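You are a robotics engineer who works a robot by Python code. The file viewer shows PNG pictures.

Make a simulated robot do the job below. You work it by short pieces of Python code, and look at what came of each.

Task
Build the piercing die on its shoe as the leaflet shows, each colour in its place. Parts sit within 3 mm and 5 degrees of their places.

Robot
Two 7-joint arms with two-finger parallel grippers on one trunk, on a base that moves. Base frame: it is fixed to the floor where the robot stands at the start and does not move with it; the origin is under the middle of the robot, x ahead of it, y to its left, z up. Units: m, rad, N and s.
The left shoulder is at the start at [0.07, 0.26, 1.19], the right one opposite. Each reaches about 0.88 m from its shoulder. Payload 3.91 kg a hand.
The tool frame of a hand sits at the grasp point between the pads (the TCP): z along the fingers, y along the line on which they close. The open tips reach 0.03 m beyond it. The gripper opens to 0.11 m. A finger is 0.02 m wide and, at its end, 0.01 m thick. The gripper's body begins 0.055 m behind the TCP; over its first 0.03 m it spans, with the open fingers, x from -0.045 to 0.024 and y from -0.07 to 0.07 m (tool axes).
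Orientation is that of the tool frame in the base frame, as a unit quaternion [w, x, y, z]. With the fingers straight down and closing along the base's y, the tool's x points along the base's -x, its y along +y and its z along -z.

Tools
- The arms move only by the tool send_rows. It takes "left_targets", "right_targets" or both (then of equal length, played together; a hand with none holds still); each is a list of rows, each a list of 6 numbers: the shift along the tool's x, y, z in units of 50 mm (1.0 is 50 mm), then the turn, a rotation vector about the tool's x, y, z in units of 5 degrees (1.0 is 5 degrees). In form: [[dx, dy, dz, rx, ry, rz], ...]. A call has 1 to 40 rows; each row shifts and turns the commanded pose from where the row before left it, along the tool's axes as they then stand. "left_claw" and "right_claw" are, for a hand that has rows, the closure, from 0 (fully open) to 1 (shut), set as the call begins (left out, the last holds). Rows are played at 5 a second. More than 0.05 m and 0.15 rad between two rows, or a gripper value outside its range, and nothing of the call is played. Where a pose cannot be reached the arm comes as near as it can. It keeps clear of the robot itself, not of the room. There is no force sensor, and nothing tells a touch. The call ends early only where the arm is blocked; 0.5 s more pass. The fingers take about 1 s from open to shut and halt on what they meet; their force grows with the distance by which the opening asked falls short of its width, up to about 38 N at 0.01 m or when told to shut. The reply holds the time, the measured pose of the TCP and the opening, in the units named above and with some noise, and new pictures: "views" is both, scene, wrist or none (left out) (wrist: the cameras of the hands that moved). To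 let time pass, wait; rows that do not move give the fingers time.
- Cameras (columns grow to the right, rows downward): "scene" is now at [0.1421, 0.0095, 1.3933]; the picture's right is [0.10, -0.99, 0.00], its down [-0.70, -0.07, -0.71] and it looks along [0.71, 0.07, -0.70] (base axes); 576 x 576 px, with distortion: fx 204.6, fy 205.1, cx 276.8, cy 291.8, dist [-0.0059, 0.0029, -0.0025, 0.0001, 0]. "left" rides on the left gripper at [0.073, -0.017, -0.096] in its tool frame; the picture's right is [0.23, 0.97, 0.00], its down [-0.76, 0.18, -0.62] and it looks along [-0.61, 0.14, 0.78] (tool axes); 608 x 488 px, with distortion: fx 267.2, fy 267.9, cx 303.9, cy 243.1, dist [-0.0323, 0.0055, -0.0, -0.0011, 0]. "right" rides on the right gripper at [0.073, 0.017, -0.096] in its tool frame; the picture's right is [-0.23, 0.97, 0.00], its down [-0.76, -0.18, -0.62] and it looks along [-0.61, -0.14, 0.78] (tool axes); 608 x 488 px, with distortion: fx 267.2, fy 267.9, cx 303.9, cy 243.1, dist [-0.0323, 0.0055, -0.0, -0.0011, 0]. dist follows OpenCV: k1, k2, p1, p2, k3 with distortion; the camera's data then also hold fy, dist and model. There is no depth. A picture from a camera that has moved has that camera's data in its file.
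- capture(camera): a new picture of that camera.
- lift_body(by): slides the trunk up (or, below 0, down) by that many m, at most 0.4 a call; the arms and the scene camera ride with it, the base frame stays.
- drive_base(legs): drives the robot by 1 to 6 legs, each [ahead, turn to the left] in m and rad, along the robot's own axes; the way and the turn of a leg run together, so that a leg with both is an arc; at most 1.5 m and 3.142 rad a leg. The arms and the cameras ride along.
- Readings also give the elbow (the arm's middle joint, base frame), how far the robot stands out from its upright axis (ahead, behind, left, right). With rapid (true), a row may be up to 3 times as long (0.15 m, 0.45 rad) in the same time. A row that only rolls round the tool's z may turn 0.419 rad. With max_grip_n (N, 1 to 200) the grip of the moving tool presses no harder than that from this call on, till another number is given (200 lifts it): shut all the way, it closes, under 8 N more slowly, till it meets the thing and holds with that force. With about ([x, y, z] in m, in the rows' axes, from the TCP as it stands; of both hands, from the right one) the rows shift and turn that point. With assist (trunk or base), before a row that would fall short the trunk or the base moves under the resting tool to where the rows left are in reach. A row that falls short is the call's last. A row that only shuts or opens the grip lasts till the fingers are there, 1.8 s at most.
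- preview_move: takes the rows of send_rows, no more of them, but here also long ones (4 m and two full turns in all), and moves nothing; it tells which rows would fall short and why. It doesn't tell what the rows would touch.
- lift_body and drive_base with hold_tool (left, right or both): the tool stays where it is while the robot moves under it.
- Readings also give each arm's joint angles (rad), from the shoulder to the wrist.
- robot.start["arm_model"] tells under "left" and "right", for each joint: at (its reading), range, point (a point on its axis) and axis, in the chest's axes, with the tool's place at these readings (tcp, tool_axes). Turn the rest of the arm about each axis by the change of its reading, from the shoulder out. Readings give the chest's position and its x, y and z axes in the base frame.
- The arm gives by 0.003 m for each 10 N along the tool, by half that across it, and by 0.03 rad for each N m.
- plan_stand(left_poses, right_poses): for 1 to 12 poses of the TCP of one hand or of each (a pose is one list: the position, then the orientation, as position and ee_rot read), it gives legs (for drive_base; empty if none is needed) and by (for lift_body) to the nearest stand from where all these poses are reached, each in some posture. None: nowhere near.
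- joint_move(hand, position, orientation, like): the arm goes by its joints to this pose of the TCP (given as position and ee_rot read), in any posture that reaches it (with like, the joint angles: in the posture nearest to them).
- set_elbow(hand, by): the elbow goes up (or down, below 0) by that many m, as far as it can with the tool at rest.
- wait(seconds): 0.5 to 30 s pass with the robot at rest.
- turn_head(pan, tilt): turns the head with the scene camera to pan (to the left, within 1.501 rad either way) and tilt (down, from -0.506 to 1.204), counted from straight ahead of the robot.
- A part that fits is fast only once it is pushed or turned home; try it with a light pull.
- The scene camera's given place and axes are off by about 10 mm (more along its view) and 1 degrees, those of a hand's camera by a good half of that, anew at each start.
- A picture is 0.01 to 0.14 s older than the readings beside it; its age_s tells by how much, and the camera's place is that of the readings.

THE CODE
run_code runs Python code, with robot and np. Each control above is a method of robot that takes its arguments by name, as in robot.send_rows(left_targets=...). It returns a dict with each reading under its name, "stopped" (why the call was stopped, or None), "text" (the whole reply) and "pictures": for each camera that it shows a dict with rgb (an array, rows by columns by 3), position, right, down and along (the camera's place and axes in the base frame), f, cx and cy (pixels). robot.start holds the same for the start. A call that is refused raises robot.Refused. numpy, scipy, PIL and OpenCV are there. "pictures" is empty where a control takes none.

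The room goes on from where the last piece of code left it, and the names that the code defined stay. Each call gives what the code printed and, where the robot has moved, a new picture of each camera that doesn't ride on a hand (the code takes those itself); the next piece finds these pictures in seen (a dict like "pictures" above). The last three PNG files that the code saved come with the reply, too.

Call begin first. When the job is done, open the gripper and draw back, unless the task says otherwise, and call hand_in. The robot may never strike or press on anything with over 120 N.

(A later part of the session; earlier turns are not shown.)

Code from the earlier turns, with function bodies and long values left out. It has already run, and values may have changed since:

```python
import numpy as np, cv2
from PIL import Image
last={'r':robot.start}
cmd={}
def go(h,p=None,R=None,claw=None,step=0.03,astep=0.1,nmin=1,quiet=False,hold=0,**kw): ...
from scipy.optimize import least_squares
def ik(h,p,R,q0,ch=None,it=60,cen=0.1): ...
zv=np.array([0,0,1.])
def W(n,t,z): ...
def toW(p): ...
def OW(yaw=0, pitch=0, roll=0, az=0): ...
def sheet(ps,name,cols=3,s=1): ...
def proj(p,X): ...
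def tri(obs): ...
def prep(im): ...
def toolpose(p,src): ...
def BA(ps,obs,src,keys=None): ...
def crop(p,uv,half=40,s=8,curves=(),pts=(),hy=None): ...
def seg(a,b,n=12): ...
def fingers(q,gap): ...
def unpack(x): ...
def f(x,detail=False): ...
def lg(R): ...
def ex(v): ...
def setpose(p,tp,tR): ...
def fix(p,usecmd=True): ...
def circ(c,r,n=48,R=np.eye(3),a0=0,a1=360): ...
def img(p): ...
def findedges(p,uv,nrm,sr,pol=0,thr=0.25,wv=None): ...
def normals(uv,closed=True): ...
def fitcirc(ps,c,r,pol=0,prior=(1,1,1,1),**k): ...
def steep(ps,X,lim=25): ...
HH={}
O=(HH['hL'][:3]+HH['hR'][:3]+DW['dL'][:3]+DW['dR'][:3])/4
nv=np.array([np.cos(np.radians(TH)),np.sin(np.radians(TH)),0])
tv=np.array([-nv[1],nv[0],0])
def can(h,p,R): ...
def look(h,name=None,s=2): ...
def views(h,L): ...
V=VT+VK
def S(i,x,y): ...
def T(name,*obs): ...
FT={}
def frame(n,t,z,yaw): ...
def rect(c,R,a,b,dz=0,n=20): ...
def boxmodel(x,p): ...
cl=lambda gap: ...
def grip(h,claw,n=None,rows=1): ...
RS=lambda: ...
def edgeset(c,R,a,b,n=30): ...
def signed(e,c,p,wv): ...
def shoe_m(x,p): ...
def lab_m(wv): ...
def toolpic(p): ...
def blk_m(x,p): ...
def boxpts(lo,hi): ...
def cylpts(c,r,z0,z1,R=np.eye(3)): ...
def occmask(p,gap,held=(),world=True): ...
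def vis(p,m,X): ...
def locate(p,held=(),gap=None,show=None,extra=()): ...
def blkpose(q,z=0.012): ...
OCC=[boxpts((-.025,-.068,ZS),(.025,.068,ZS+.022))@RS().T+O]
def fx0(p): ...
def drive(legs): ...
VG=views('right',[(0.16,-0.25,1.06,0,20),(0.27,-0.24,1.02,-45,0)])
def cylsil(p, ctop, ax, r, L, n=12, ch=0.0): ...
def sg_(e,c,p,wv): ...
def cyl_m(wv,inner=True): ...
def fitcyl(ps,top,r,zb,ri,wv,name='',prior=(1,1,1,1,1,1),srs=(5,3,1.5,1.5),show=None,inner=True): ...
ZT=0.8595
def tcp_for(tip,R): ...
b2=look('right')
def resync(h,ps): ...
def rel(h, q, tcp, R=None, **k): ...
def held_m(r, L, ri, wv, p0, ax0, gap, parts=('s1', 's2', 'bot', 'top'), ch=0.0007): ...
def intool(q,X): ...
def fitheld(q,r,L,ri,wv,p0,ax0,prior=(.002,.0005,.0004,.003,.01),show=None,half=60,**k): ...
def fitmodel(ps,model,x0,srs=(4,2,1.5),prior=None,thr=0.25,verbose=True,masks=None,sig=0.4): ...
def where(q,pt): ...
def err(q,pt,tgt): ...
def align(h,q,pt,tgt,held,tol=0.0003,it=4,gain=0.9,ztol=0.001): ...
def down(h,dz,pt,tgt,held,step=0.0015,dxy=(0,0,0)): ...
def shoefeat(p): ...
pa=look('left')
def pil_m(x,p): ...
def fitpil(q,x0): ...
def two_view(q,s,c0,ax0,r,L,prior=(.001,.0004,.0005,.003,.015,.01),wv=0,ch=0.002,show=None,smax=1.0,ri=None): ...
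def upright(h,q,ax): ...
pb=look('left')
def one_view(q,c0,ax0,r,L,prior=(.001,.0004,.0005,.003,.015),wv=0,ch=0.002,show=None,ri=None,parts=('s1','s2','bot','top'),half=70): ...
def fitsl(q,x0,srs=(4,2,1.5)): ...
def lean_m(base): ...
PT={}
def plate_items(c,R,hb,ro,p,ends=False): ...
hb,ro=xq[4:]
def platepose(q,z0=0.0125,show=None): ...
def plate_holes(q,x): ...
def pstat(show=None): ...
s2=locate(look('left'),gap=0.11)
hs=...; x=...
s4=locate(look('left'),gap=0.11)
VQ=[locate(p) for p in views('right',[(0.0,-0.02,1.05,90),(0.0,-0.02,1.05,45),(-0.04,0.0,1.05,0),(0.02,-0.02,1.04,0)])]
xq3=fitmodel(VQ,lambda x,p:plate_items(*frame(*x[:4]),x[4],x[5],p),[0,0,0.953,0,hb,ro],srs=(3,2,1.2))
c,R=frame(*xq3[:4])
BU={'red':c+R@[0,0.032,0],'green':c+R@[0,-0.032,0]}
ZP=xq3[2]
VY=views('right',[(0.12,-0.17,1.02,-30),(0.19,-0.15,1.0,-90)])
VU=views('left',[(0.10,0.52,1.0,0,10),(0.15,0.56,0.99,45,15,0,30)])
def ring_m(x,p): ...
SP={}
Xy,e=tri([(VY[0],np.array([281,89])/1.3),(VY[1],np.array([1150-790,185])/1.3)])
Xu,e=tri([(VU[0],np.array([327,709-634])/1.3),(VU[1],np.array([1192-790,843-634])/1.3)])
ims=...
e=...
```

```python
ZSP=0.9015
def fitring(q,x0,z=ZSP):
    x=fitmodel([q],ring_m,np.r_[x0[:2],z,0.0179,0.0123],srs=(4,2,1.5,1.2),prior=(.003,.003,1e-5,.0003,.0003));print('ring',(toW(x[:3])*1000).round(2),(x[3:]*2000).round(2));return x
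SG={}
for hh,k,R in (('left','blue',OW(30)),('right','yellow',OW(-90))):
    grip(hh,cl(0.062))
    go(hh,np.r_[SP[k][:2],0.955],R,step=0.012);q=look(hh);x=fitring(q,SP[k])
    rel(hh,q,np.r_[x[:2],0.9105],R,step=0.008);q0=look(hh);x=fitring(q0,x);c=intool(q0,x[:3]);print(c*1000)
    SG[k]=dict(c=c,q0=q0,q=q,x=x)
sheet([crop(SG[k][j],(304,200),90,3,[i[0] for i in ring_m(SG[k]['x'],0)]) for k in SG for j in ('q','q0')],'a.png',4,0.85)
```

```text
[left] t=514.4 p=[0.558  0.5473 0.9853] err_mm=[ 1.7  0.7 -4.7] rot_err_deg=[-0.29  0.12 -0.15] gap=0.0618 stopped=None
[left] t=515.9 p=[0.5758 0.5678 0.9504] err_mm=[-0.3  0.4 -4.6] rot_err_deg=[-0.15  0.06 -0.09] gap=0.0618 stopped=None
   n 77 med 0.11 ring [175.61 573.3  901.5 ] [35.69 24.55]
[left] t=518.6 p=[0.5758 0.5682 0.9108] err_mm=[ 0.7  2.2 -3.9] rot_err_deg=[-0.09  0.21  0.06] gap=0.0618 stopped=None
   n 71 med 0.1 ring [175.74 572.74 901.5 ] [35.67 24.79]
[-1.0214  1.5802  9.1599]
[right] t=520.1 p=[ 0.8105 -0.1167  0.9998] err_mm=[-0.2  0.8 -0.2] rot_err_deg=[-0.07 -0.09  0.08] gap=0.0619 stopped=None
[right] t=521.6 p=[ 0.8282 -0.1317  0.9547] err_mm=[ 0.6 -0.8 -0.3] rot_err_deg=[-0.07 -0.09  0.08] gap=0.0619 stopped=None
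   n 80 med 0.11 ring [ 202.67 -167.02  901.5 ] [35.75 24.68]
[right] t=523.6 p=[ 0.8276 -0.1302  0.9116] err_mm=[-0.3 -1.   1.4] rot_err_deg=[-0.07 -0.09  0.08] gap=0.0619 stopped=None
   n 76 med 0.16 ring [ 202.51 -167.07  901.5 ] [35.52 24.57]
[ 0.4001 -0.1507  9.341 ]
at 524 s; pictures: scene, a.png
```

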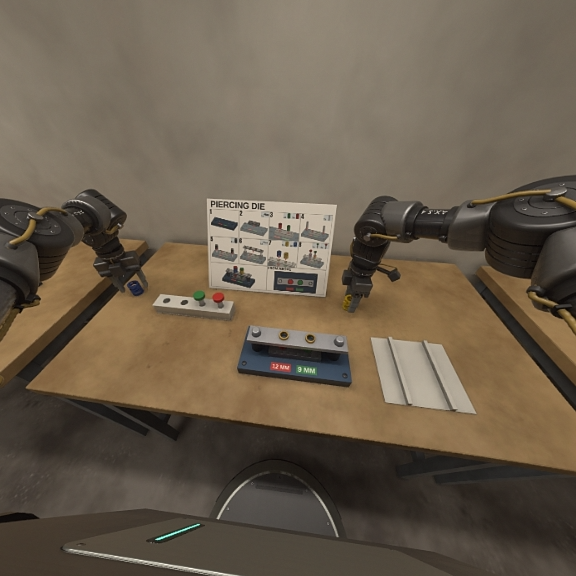

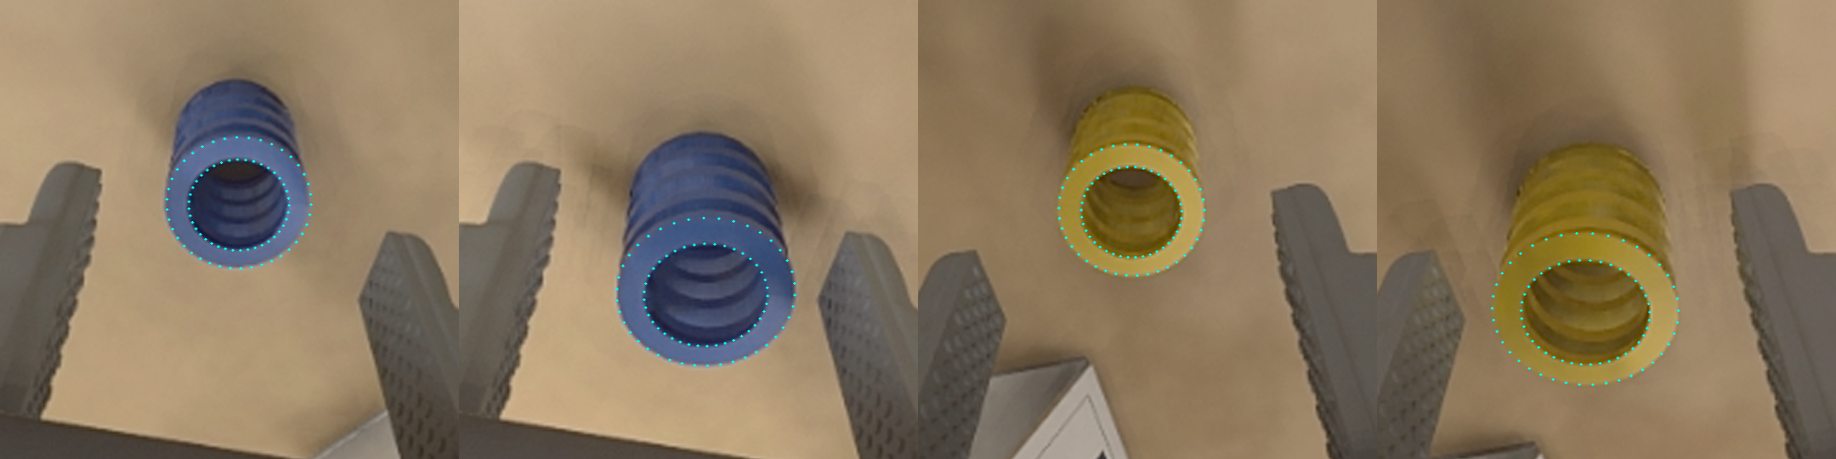

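```python
go('left',cmd['left'][0]+cmd['left'][1]@[-0.001,0.0015,0],quiet=True)
q0=look('left');x=fitring(q0,SG['blue']['x']);SG['blue'].update(c=intool(q0,x[:3]),q0=q0);print(SG['blue']['c']*1000)
for hh,k in (('left','blue'),('right','yellow')):
    grip(hh,1.0,15);SG[k]['q1']=look(hh)
    go(hh,cmd[hh][0]+[0,0,0.04],step=0.008,quiet=True)
go('right',W(0.15,-0.24,1.05),step=0.02,quiet=True);go('right',W(0.03,-0.27,1.06),OW(-45),step=0.02,quiet=True);SG['yellow']['q2']=look('right')
go('left',W(0.10,0.52,1.03),OW(15),step=0.02,quiet=True);go('left',W(0.0,0.3,1.06),OW(0),step=0.02,quiet=True)
HSP=[cylpts([0,0,0],0.019,0.007,0.053)]
VQ2=[locate(p,HSP) for p in views('left',[(-0.055,0.04,1.06,0),(-0.05,-0.0,1.07,0)])]
SG['blue']['q2']=VQ2[-1]
def heldring(q,c0):
    x=fitmodel([toolpic(q)],ring_m,np.r_[c0,0.0179,0.0123],srs=(3,2,1.2),prior=(.002,.002,.0005,.0001,.0001));print('held ring',(x[:3]*1000).round(2));return x[:3]
for k in SG:
    for j in ('q1','q2'): SG[k]['h']=heldring(SG[k][j],SG[k]['c']*[1,0,1])
sheet([crop(SG[k][j],(304,200),90,3) for k in SG for j in ('q1','q2')],'a.png',4,0.85);sheet(VQ2,'b.png',2,1.5)
```

```text
n 70 med 0.12 ring [175.68 573.35 901.5 ] [35.75 24.83]
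[-0.6626 -0.1664  9.2061]
[left] t=527.5 p=[0.5758 0.5669 0.9091] err_mm=[ 0.2  2.7 -5.6] rot_err_deg=[-0.09  0.21  0.06] gap=0.0349 stopped=None
[right] t=531.4 p=[ 0.8275 -0.1301  0.9116] err_mm=[-0.4 -0.9  1.4] rot_err_deg=[-0.23 -0.12  0.08] gap=0.0351 stopped=None
  locate n 165 med 0.12 shift [ 0.21  0.33 -0.44] TCP in W [ -53.04   40.51 1057.98] rot vs cmd [-0.21  0.16  0.04]
  locate n 157 med 0.1 shift [ 0.09  0.32 -1.18] TCP in W [ -49.15    1.17 1067.74] rot vs cmd [-0.23  0.15  0.04]
   n 67 med 0.12 held ring [-0.78  0.08  9.17]
   n 65 med 0.19 held ring [-0.77  0.07  9.16]
   n 73 med 0.17 held ring [0.99 0.03 9.53]
   n 68 med 0.15 held ring [ 1.03 -0.02  9.51]
at 548 s; pictures: scene, a.png, b.png
```

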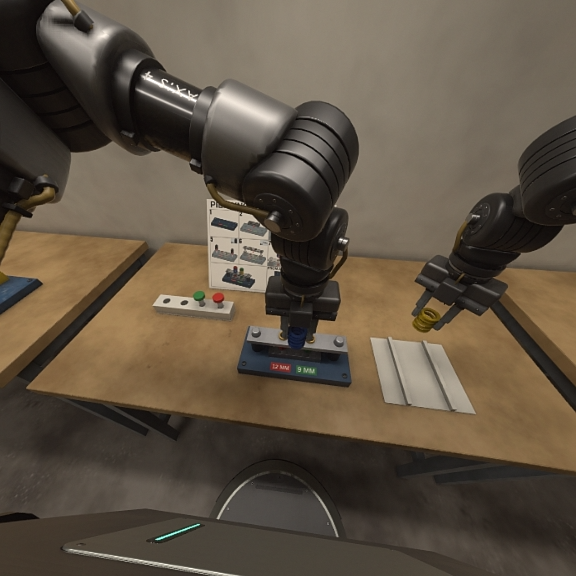

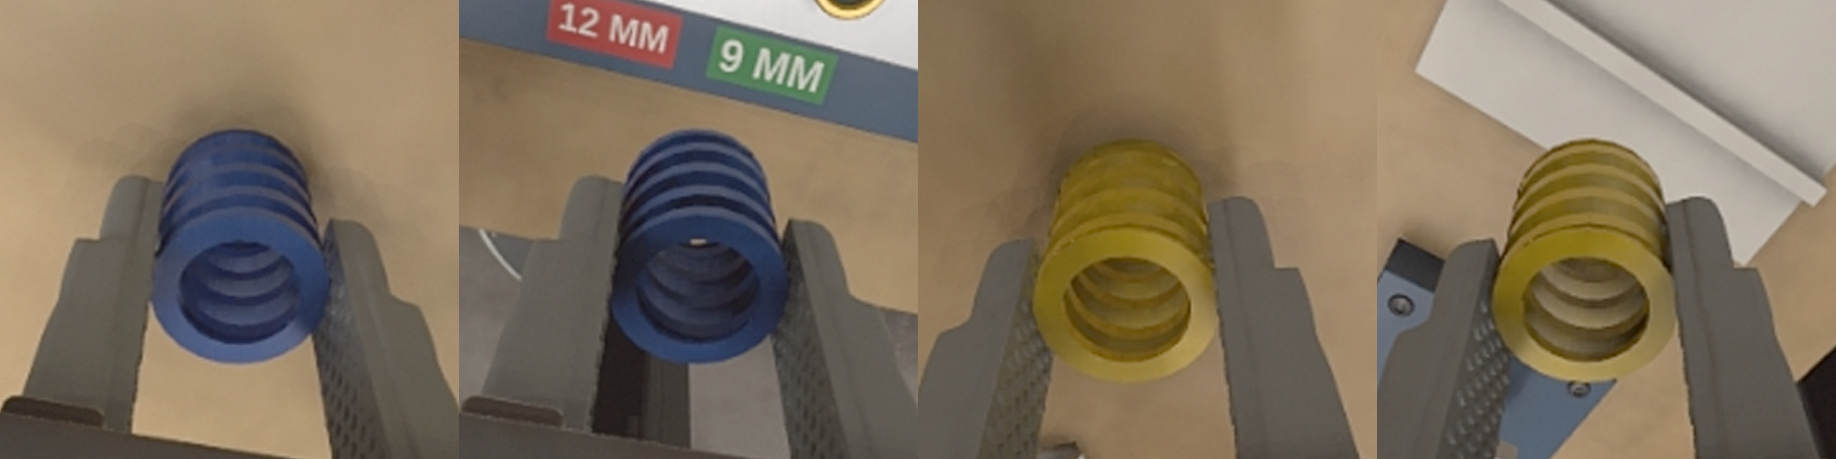

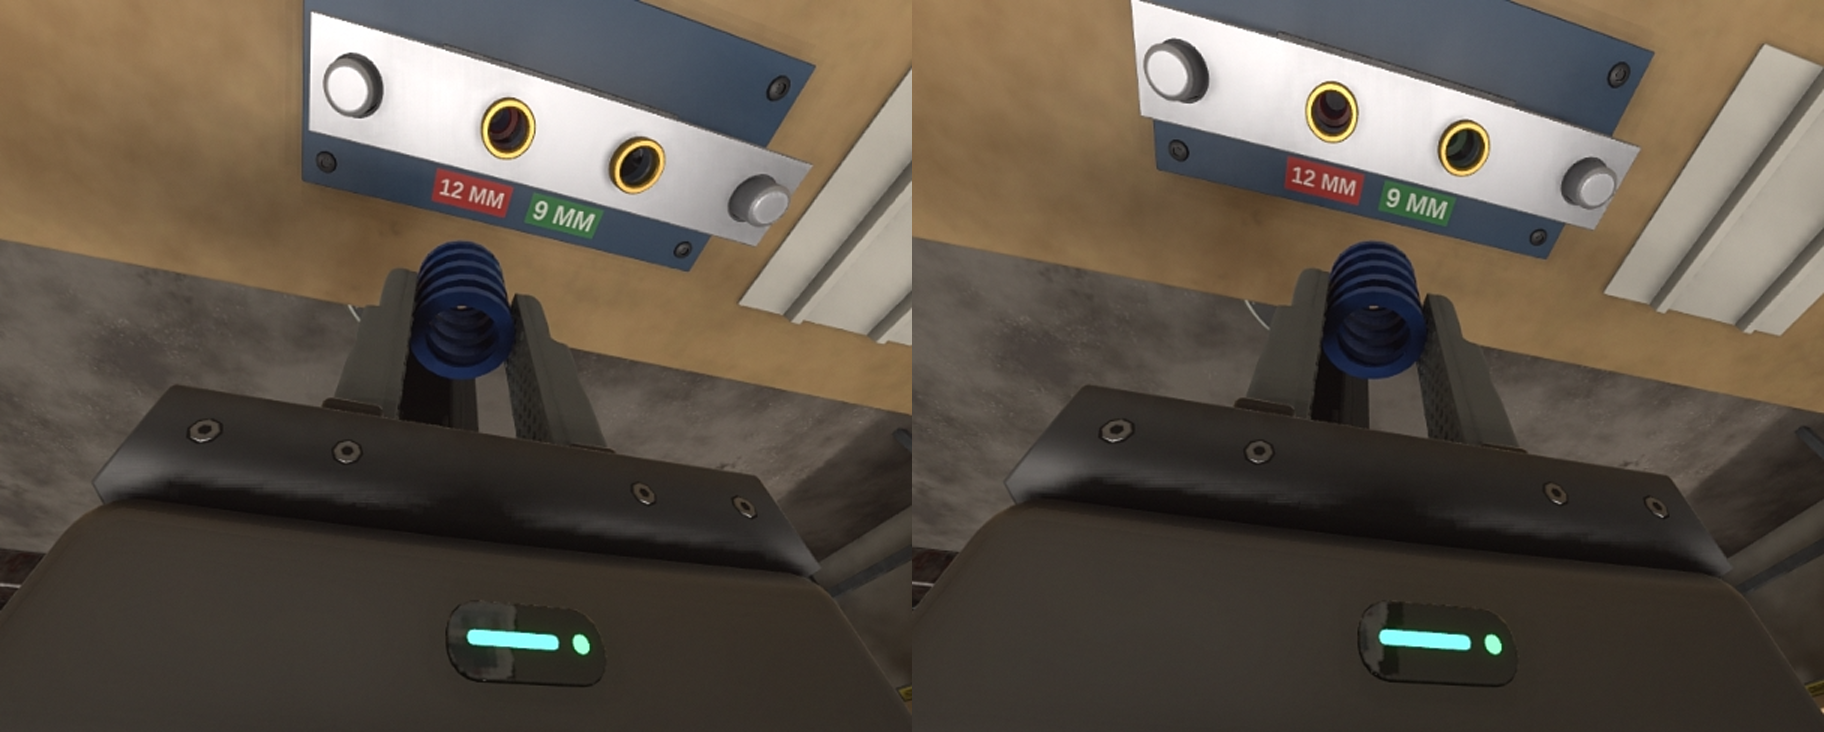

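```python
GV=VQ2+[VQ[0],VQ[2]]
WY=[0.5,0.5,0.0]
def bush_m(x,p): return [(circ(x[:3],x[3],32),True,-np.array(WY)),(circ(x[:3],x[4],32),True,np.array(WY))]
BR={};ims=[]
for k in BU:
    BR[k]=fitmodel(GV,bush_m,np.r_[BU[k][:2],0.962,0.011,0.0092],srs=(2,1.5,1.2));print(k,(toW(BR[k][:3])*1000).round(2),BR[k][3:]*2000)
    ims+=[crop(p,proj(p,BR[k][:3]),30,7,[i[0] for i in bush_m(BR[k],p)]) for p in GV]
sheet(ims,'a.png',4)
for k in PT:
    PT[k]=fitmodel(VQ2+[VQ[2]],lambda x,p:[(circ(x,0.0078,32),True,-1)],PT[k],srs=(2,1.5,1.2),prior=(.003,.003,.0005));print(k,toW(PT[k])*1000)
xq4=fitmodel(VQ2+[VQ[2]],lambda x,p:[(e,False,-1*np.sign(((proj(p,e)-proj(p,frame(*x[:4])[0]))*normals(proj(p,e),False)).sum())) for e in rect(*frame(*x[:4]),x[4],x[5])[0:3:2]],np.r_[xq3[:4],0.0215,0.119],prior=(.002,.0001,.0005,.01,.001,.0001),srs=(2,1.5,1.2));print(xq4*1000)
OCC2=[]
def topfeat(p):
    F=[]
    for k in BR: F+=[it+(0.3,) for it in bush_m(BR[k],p)]
    for k in PT: F.append((circ(PT[k],0.0078,24),True,0,0.4))
    c,R=frame(*xq4[:4])
    for e in rect(c,R,xq4[4],xq4[5],0,24)[0:3:2]: F.append(sg_(e,c,p,-1)+(0.6,))
    return F
def locate(p,held=(),gap=None,show=None):
    gap=gap or last['r'][p['cam']+'_finger_gap'];tp0,tR0=p['T'];x=np.zeros(6);q=p
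    m=occmask(p,gap,list(held)+[(a-tp0)@tR0 for a in OCC2]);m2=occmask(p,gap,list(held)+[(a-tp0)@tR0 for a in OCC2],False)
    for sr in (3,1.5,1.2):
        E=[]
        for FF,mm in ((shoefeat(q),m),(topfeat(q),m2)):
          for X,cl_,pol,sg in FF:
            uv=proj(q,X);nr=normals(uv,cl_);pt,ok=findedges(p,uv,nr,sr,0 if np.ndim(pol) else pol,0.3,pol if np.ndim(pol) else None);ok&=vis(q,mm,X)
            E.append((X[ok],pt[ok],nr[ok],np.full(ok.sum(),sg)))
        X,pt,nr,sg=[np.concatenate(a) for a in zip(*E)]
        def f(x):
            q=setpose(p,tp0+x[:3],ex(x[3:])@tR0);e=((proj(q,X)-pt)*nr).sum(1)/sg/2
            return np.r_[np.sign(e)*np.sqrt(np.log1p(e*e)),x[:3]/0.0006,x[3:]/0.0008]
        x=least_squares(f,x,x_scale=0.001).x;q=setpose(p,tp0+x[:3],ex(x[3:])@tR0)
    e=((proj(q,X)-pt)*nr).sum(1)
    print('  locate n',len(X),'med',np.median(np.abs(e)).round(2),'shift',(x[:3]*1000).round(2),'TCP in W',(toW(q['T'][0])*1000).round(2),'rot vs cmd',np.degrees(lg(q['T'][1]@p['cR'].T)).round(2))
    if show: Image.fromarray(crop(q,(304,170),304,2.5,[X],hy=170)).save(show)
    return q
LS=ZSP-ZT
axS=SG['blue']['q0']['T'][1].T@-zv;botS=SG['blue']['h']+axS*LS;print(axS,botS)
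tS=np.r_[BR['red'][:2],BR['red'][2]+0.003]
Rn=upright('left',VQ2[-1],axS)
rel('left',VQ2[-1],tS+[0,0,0.03]-OW(0)@botS,Rn,step=0.02,quiet=True);go('left',cmd['left'][0]-[0,0,0.027],step=0.008,quiet=True)
q1=locate(look('left'),HSP,show='b.png');print(err(q1,botS,tS)*1000)
```

```text
n 245 med 0.2 red [ -0.05  30.79 961.44] [22.0949 18.2886]
   n 239 med 0.16 green [ -0.17 -32.93 961.61] [22.0949 18.2719]
   n 95 med 0.19 hL [  0.0927  98.8757 969.0563]
   n 87 med 0.17 hR [  -0.2285 -100.2986  968.8671]
   n 120 med 0.09 [ -0.2491  -0.9649 953.7765  -2.865   21.254  119.    ]
[0.003  0.0018 1.    ] [-0.0006  0.0001  0.0512]
   lean deg [ 0.27  0.04 -0.  ]
  locate n 179 med 0.18 shift [ 0.05  0.16 -0.41] TCP in W [   1.53   30.22 1018.96] rot vs cmd [-0.01  0.06  0.02]
[-1.0254  0.1565 -3.3533]
at 551 s; pictures: scene, a.png, b.png
```

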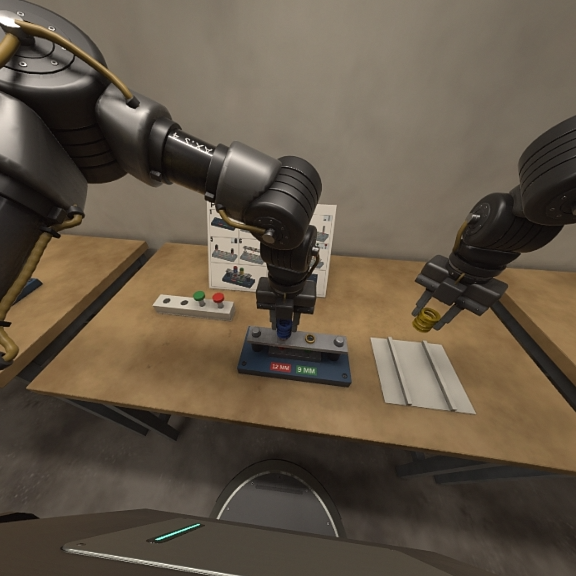

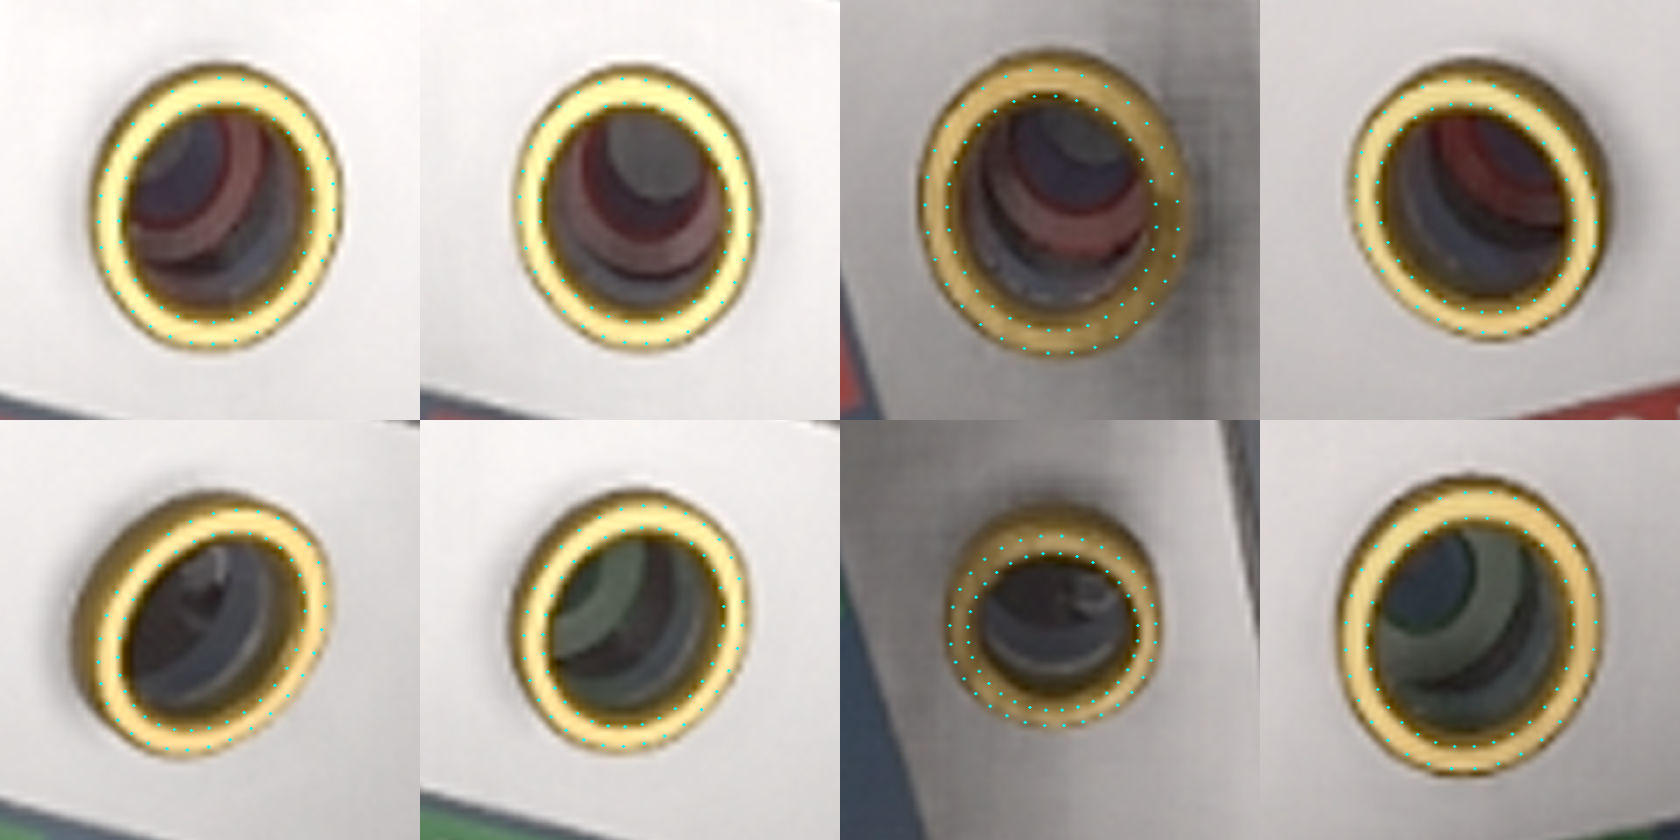

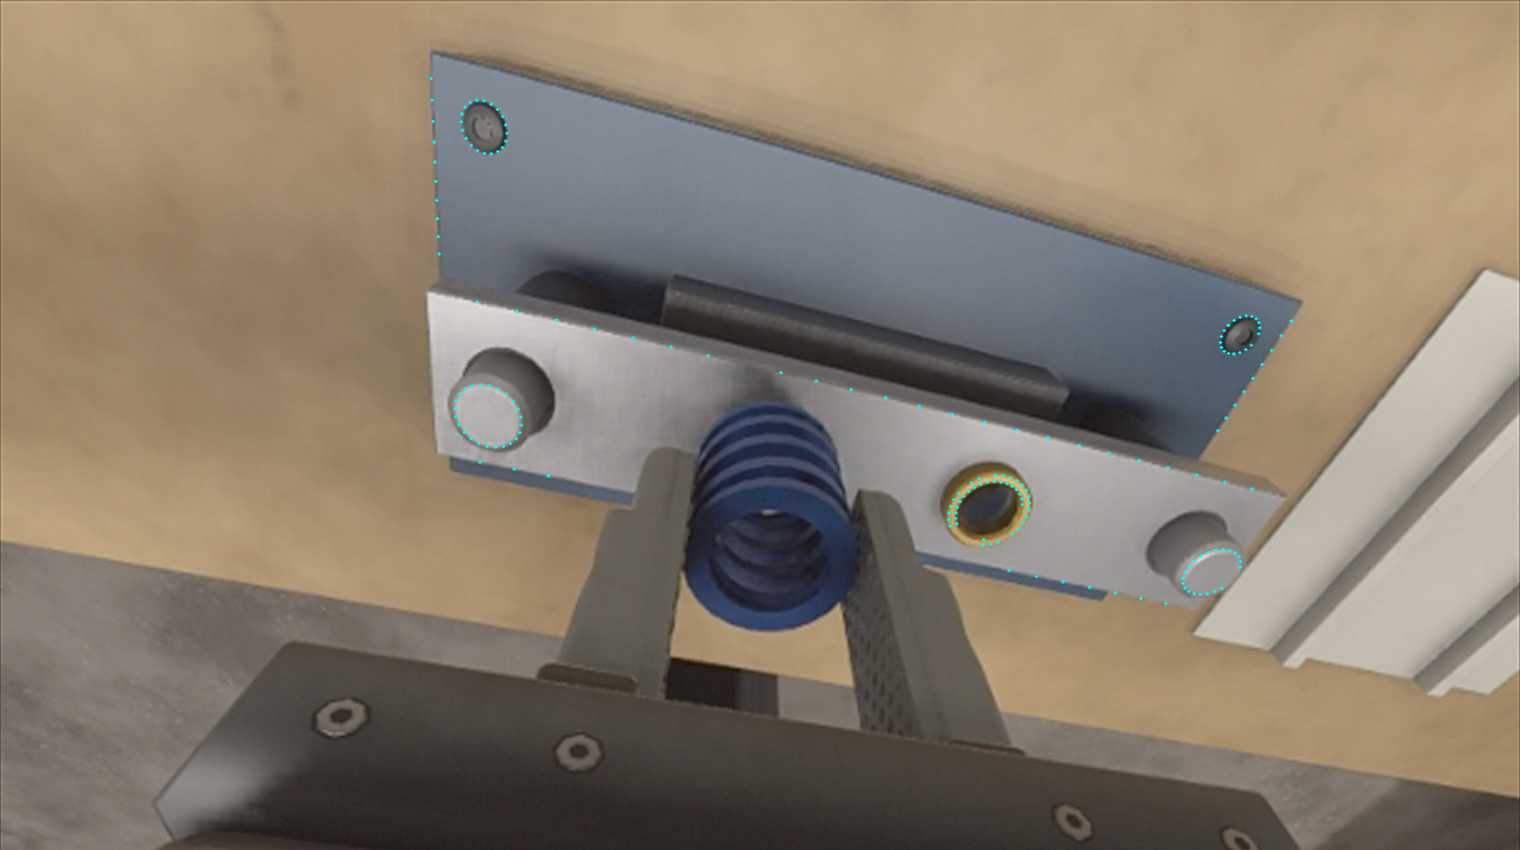

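```python
tS=np.r_[BR['red'][:2],BR['red'][2]+0.0015]
q2=align('left',q1,botS,tS,HSP,gain=0.7,tol=0.0003,it=4)
q3=down('left',0.005,botS,tS,HSP,step=0.001);h3=heldring(q3,SG['blue']['h'])
w=where(q3,botS)[2]
if w<0.9592 and np.linalg.norm(h3-SG['blue']['h'])<0.0007:
    q4=down('left',w-ZP+0.0015,botS,tS,HSP,step=0.001);heldring(q4,SG['blue']['h'])
    sheet([crop(q,(304,200),90,3) for q in (q2,q3,q4)],'a.png',3)
else: sheet([crop(q,(304,200),90,3) for q in (q2,q3)],'a.png',2)
```

```text
err n,t,z [-0.93  0.46 -4.85]
  locate n 174 med 0.19 shift [ 0.02  0.52 -0.94] TCP in W [   0.69   31.   1014.6 ] rot vs cmd [-0.03  0.07  0.01]
   err n,t,z [-0.07 -0.31 -0.5 ]
  locate n 172 med 0.18 shift [ 0.    0.55 -0.76] TCP in W [   0.67   30.97 1014.67] rot vs cmd [-0.03  0.07  0.03]
   err n,t,z [-0.05 -0.27 -0.57]
  locate n 162 med 0.16 shift [ 0.33 -0.1  -0.38] TCP in W [   0.84   30.45 1009.58] rot vs cmd [-0.02  0.09  0.02]
   part n,t off [ 0.21 -0.23] z 958.42 lag z -0.93 gap 0.0349
   n 68 med 0.15 held ring [-0.8   0.17  9.27]
  locate n 164 med 0.2 shift [ 0.13  0.42 -0.09] TCP in W [   0.34   30.53 1004.07] rot vs cmd [-0.09  0.02  0.05]
   part n,t off [-0.25 -0.23] z 952.9 lag z -0.28 gap 0.0349
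   n 68 med 0.13 held ring [-0.82  0.16  9.26]
at 557 s; pictures: scene, a.png
```

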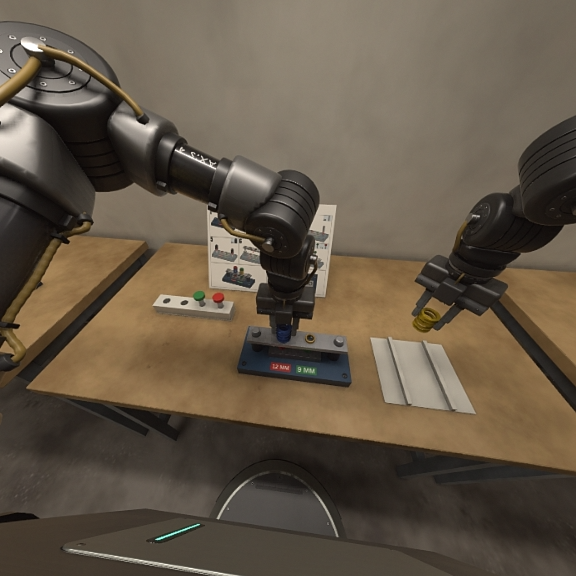

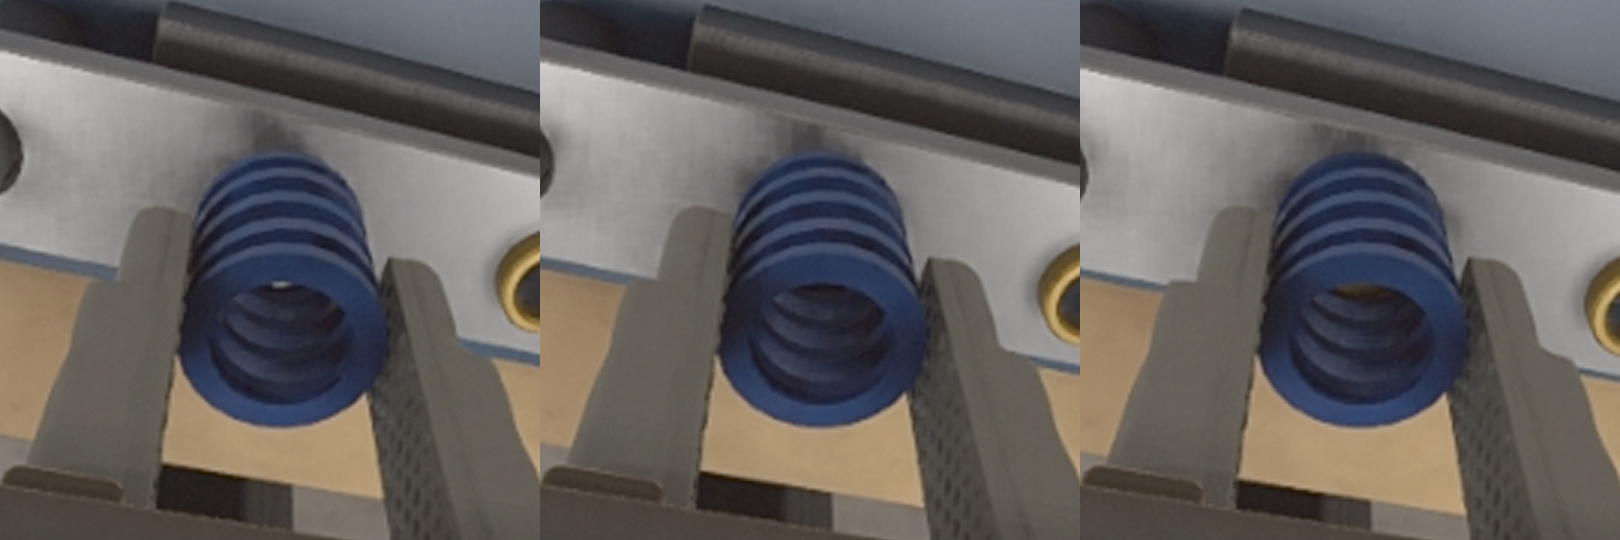

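```python
grip('left',cl(0.052))
go('left',cmd['left'][0]+[0,0,0.06],step=0.012,quiet=True)
OCC2.append(cylpts(np.r_[BR['red'][:2],0],0.019,ZP,ZP+0.043))
qb=locate(look('left'));xx=fitring(qb,BR['red'],ZP+LS-0.0003)
go('left',W(0.05,0.26,1.07),OW(0),quiet=True)
axS=SG['yellow']['q0']['T'][1].T@-zv;botS=SG['yellow']['h']+axS*LS;print(axS,botS)
tS=np.r_[BR['green'][:2],BR['green'][2]+0.0015];Ry=OW(-45)
go('right',tS+[0,0,0.05]-Ry@botS,Ry,step=0.02,quiet=True);go('right',cmd['right'][0]-[0,0,0.044],step=0.008,quiet=True)
q1=locate(look('right'),HSP,show='b.png');heldring(q1,SG['yellow']['h'])
q2=align('right',q1,botS,tS,HSP,gain=0.7,tol=0.0003,it=4)
```

```text
[left] t=557.3 p=[ 0.5744 -0.0019  1.0031] err_mm=[ 0.4  2.4 -1.2] rot_err_deg=[-0.17  0.09  0.1 ] gap=0.0524 stopped=None
  locate n 211 med 0.16 shift [ 0.24  0.19 -0.45] TCP in W [   0.79   31.17 1063.21] rot vs cmd [-0.1   0.07  0.02]
   n 70 med 0.13 ring [  0.03  30.75 995.45] [35.72 24.59]
[-0.0004  0.001   1.    ] [0.001  0.     0.0515]
  locate n 115 med 0.16 shift [ 0.15 -0.82  0.35] TCP in W [  -1.26  -33.96 1022.41] rot vs cmd [-0.01  0.01  0.1 ]
   n 70 med 0.17 held ring [1.01 0.   9.55]
   err n,t,z [ 0.4   1.76 -7.8 ]
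  locate n 104 med 0.17 shift [ 0.29 -0.33  0.3 ] TCP in W [  -0.75  -32.87 1014.06] rot vs cmd [-0.01  0.02  0.11]
   err n,t,z [-0.1   0.67  0.55]
  locate n 104 med 0.15 shift [-0.46 -0.83  0.66] TCP in W [  -1.37  -32.73 1014.79] rot vs cmd [-0.03  0.03  0.1 ]
   err n,t,z [ 0.54  0.55 -0.18]
  locate n 99 med 0.18 shift [-0.54 -0.93  0.58] TCP in W [  -1.4   -32.7  1014.65] rot vs cmd [-0.04  0.03  0.1 ]
   err n,t,z [ 0.56  0.52 -0.04]
  locate n 107 med 0.16 shift [-0.5  -0.89  0.09] TCP in W [  -1.34  -31.65 1014.37] rot vs cmd [-0.03  0.03  0.12]
   final err n,t,z [ 0.5  -0.54  0.25]
at 571 s; pictures: scene, b.png
```

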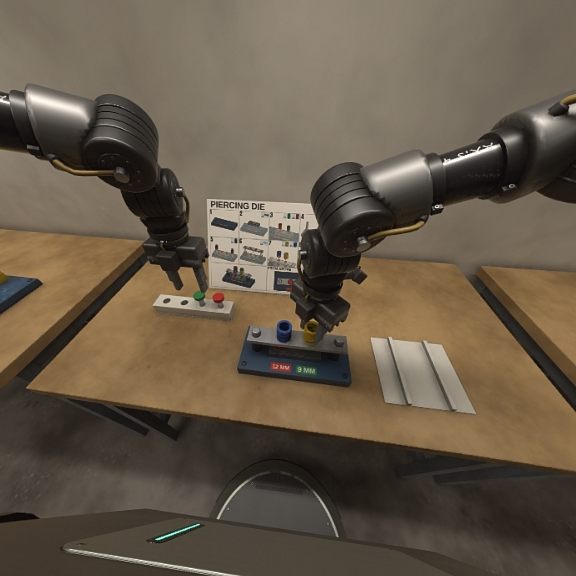

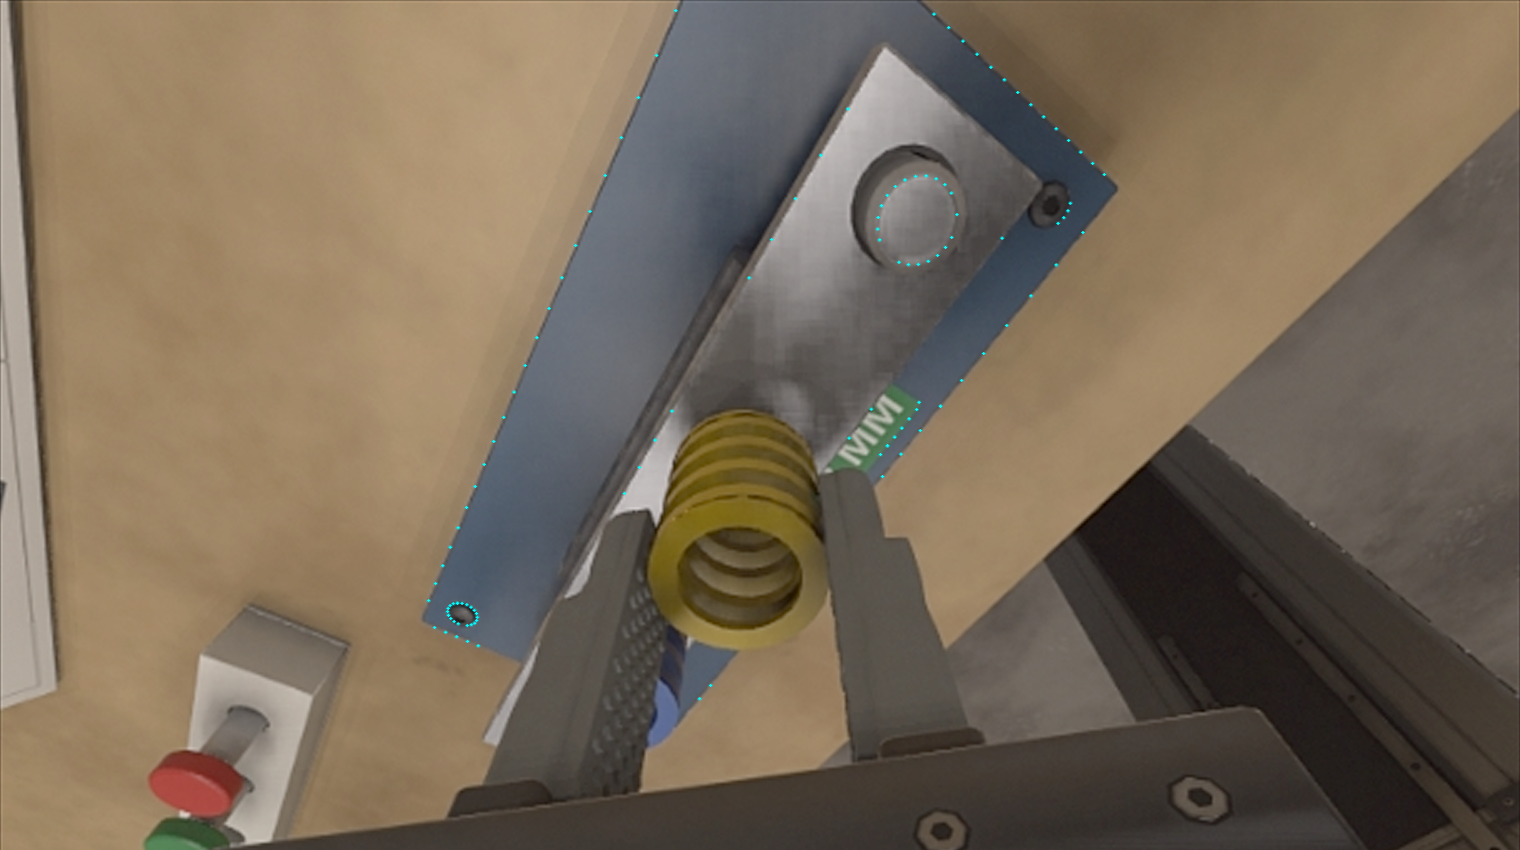

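```python
q3=down('right',0.005,botS,tS,HSP,step=0.001,dxy=0.0003*nv-0.0003*tv);h3=heldring(q3,SG['yellow']['h'])
w=where(q3,botS)[2]
if w<0.9592 and np.linalg.norm(h3-SG['yellow']['h'])<0.0007:
    q4=down('right',w-ZP+0.002,botS,tS,HSP,step=0.001);heldring(q4,SG['yellow']['h'])
    if where(q4,botS)[2]<0.9545:
        grip('right',cl(0.05))
        go('right',cmd['right'][0]+[0,0,0.065],step=0.012,quiet=True)
        OCC2.append(cylpts(np.r_[BR['green'][:2],0],0.019,ZP,ZP+0.043))
        grip('right',0)
        VZ=[locate(p) for p in views('right',[(-0.05,-0.03,1.08,0),(-0.0,-0.03,1.08,0),(0,-0.03,1.08,-70)])]
        SPT={}
        for k in BR:
            SPT[k]=fitmodel(VZ,ring_m,np.r_[BR[k][:2],0.9955,0.0179,0.0123],srs=(3,2,1.2));print(k,toW(SPT[k][:3])*1000,SPT[k][3:]*2000)
        sheet([crop(p,proj(p,W(0,0,0.98)),150,3,[i[0] for k in SPT for i in ring_m(SPT[k],p)],hy=90) for p in VZ],'a.png',2)
```

```text
locate n 103 med 0.16 shift [-0.28 -0.11  0.3 ] TCP in W [  -0.44  -31.68 1010.02] rot vs cmd [-0.08  0.    0.1 ]
   part n,t off [0.41 0.45] z 958.52 lag z 1.88 gap 0.0349
   n 69 med 0.13 held ring [ 0.98 -0.01  9.58]
  locate n 93 med 0.14 shift [ 0.2  -0.54  0.24] TCP in W [  -0.65  -31.89 1005.34] rot vs cmd [ 0.07 -0.06  0.08]
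   part n,t off [0.29 0.36] z 953.84 lag z 3.97 gap 0.0349
   n 69 med 0.14 held ring [ 0.97 -0.01  9.6 ]
[right] t=575.3 p=[ 0.5937 -0.0629  1.0038] err_mm=[ 0.1 -1.9  2.4] rot_err_deg=[0.   0.   0.08] gap=0.0503 stopped=None
[right] t=578.6 p=[ 0.5947 -0.0627  1.0662] err_mm=[ 1.1 -1.7 -0.2] rot_err_deg=[0.   0.   0.08] gap=0.1097 stopped=None
  locate n 246 med 0.14 shift [ 0.29  0.12 -0.33] TCP in W [ -50.45  -31.13 1079.99] rot vs cmd [-0.1  -0.08  0.12]
  locate n 151 med 0.14 shift [ 0.39 -0.77 -0.31] TCP in W [  -0.93  -32.41 1081.57] rot vs cmd [-0.06 -0.1   0.11]
  locate n 289 med 0.15 shift [-0.17 -0.48  0.26] TCP in W [  -0.39  -31.88 1079.87] rot vs cmd [-0.01  0.02  0.26]
   n 228 med 0.12 red [  0.2124  30.8036 995.6349] [35.7115 24.6218]
   n 225 med 0.14 green [ -0.1531 -32.2921 995.3365] [35.6855 24.672 ]
at 586 s; pictures: scene, a.png
```

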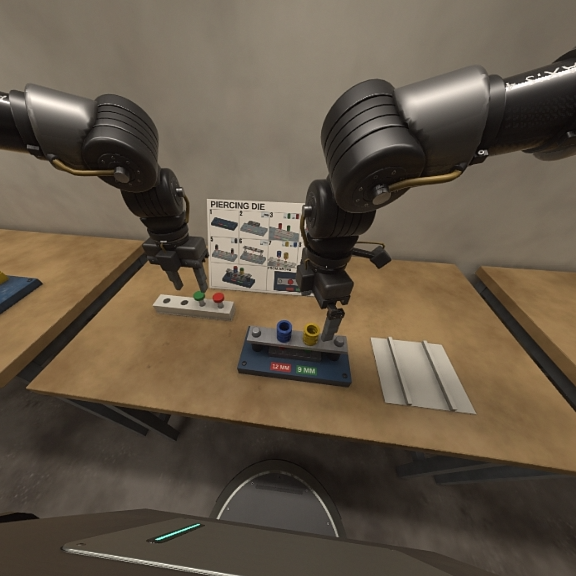

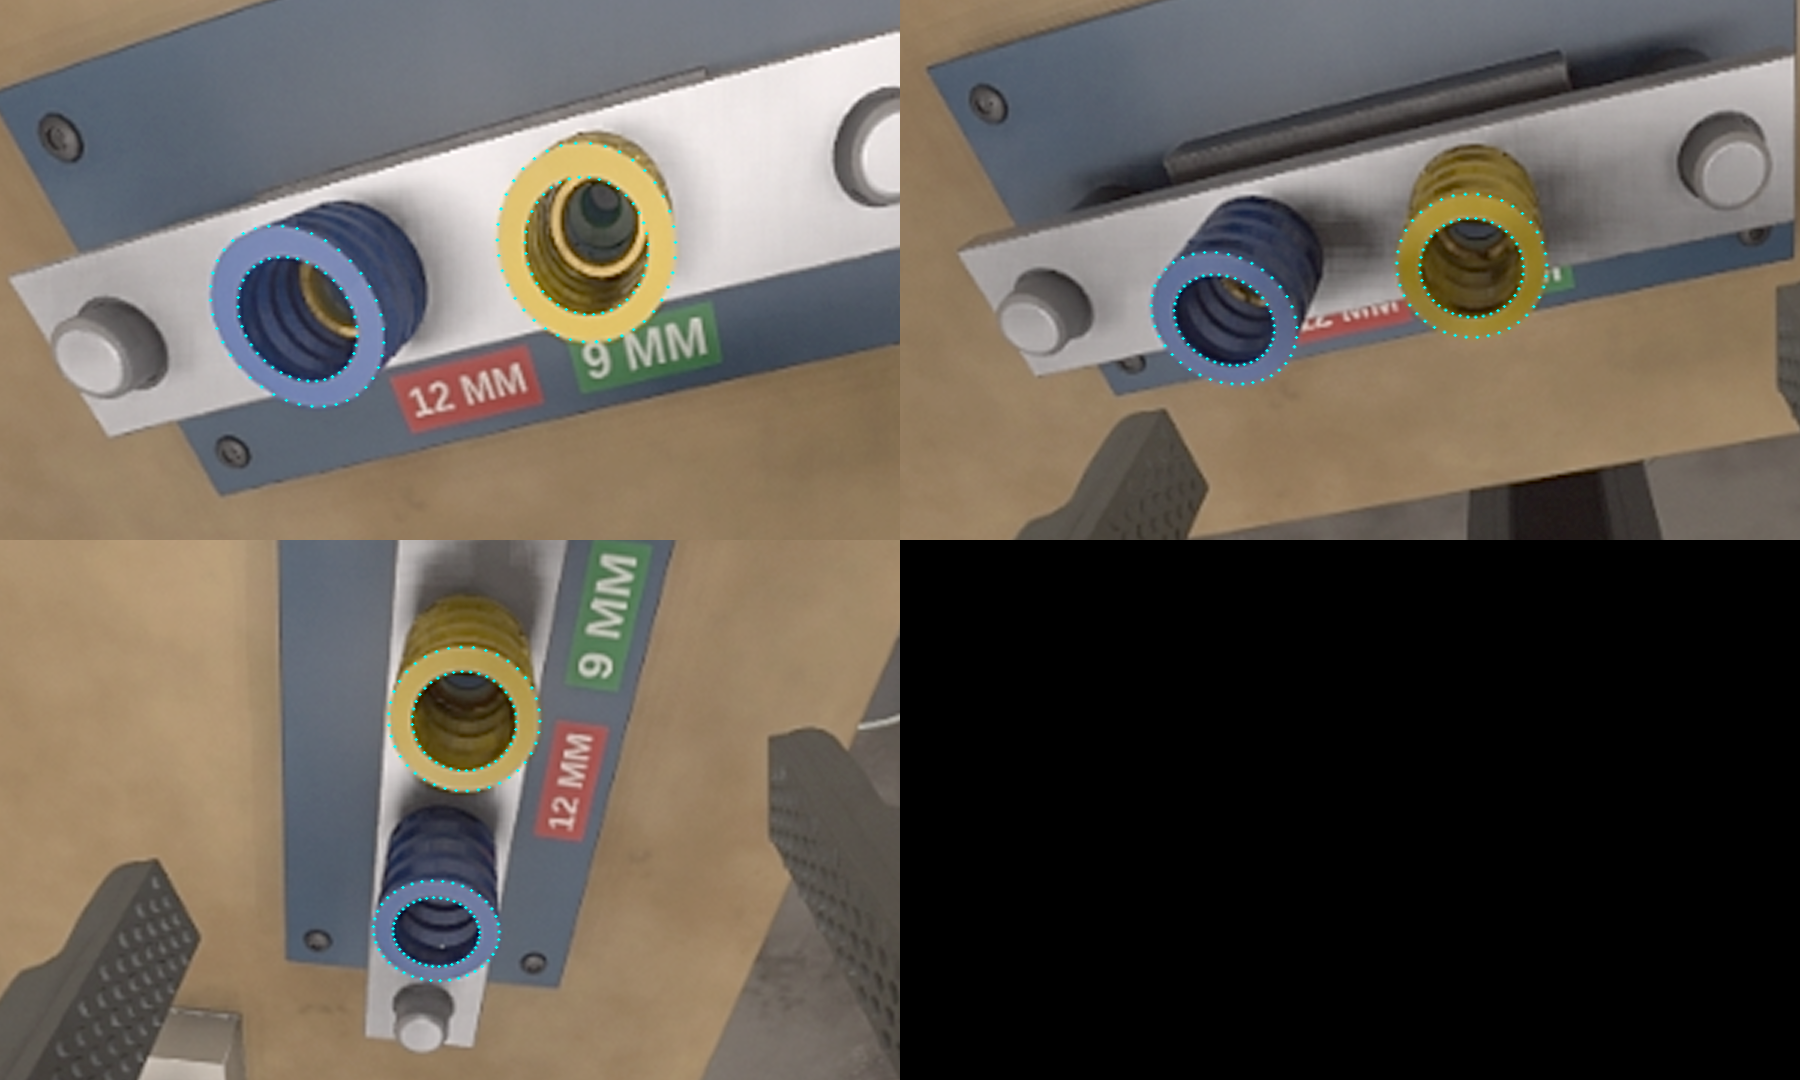

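```python
go('right',W(0.0,-0.27,1.08),OW(-90),quiet=True)
def head_m(wv):
    def m(x,p):
        S_=cylsil(p,x[:3],-zv,x[3],x[4],14,0.0007);c=x[:3]-zv*x[4]/2
        return [sg_(e,c,p,wv) for e in S_.values()]
    return m
WR2=[-0.3,0.8,0.5];WG2=[0.9,-0.2,0.3]
grip('left',cl(0.056))
Rq=OW(0)
go('left',W(0.10,0.28,1.02),Rq,quiet=True);u0=look('left')
HD={};ims=[]
for k,kk,wv in (('red','pr',WR2),('green','pg',WG2)):
    ps=[s2,u0,pb if k=='green' else V[7],V[9]] if k=='red' else [u0,V[7],V[9],pa]
    HD[k]=fitmodel(ps,head_m(wv),np.r_[FT[kk][:2],0.9435,0.017,0.011],srs=(4,2,1.5));print(k,toW(HD[k][:3])*1000,HD[k][3:]*1000)
    ims+=[crop(p,proj(p,HD[k][:3]),50,4,[i[0] for i in head_m(wv)(HD[k],p)]) for p in ps]
sheet(ims,'a.png',4)
```

```text
[left] t=589.1 p=[0.5525 0.2321 1.0669] err_mm=[ 0.1  1.7 -3.1] rot_err_deg=[-0.24  0.08  0.21] gap=0.0567 stopped=None
   n 200 med 0.27 red [120.0204 240.257  943.2469] [16.6708 11.4404]
   n 208 med 0.17 green [120.0608 300.1812 944.7341] [16.7001  9.6085]
at 591 s; pictures: scene, a.png
```

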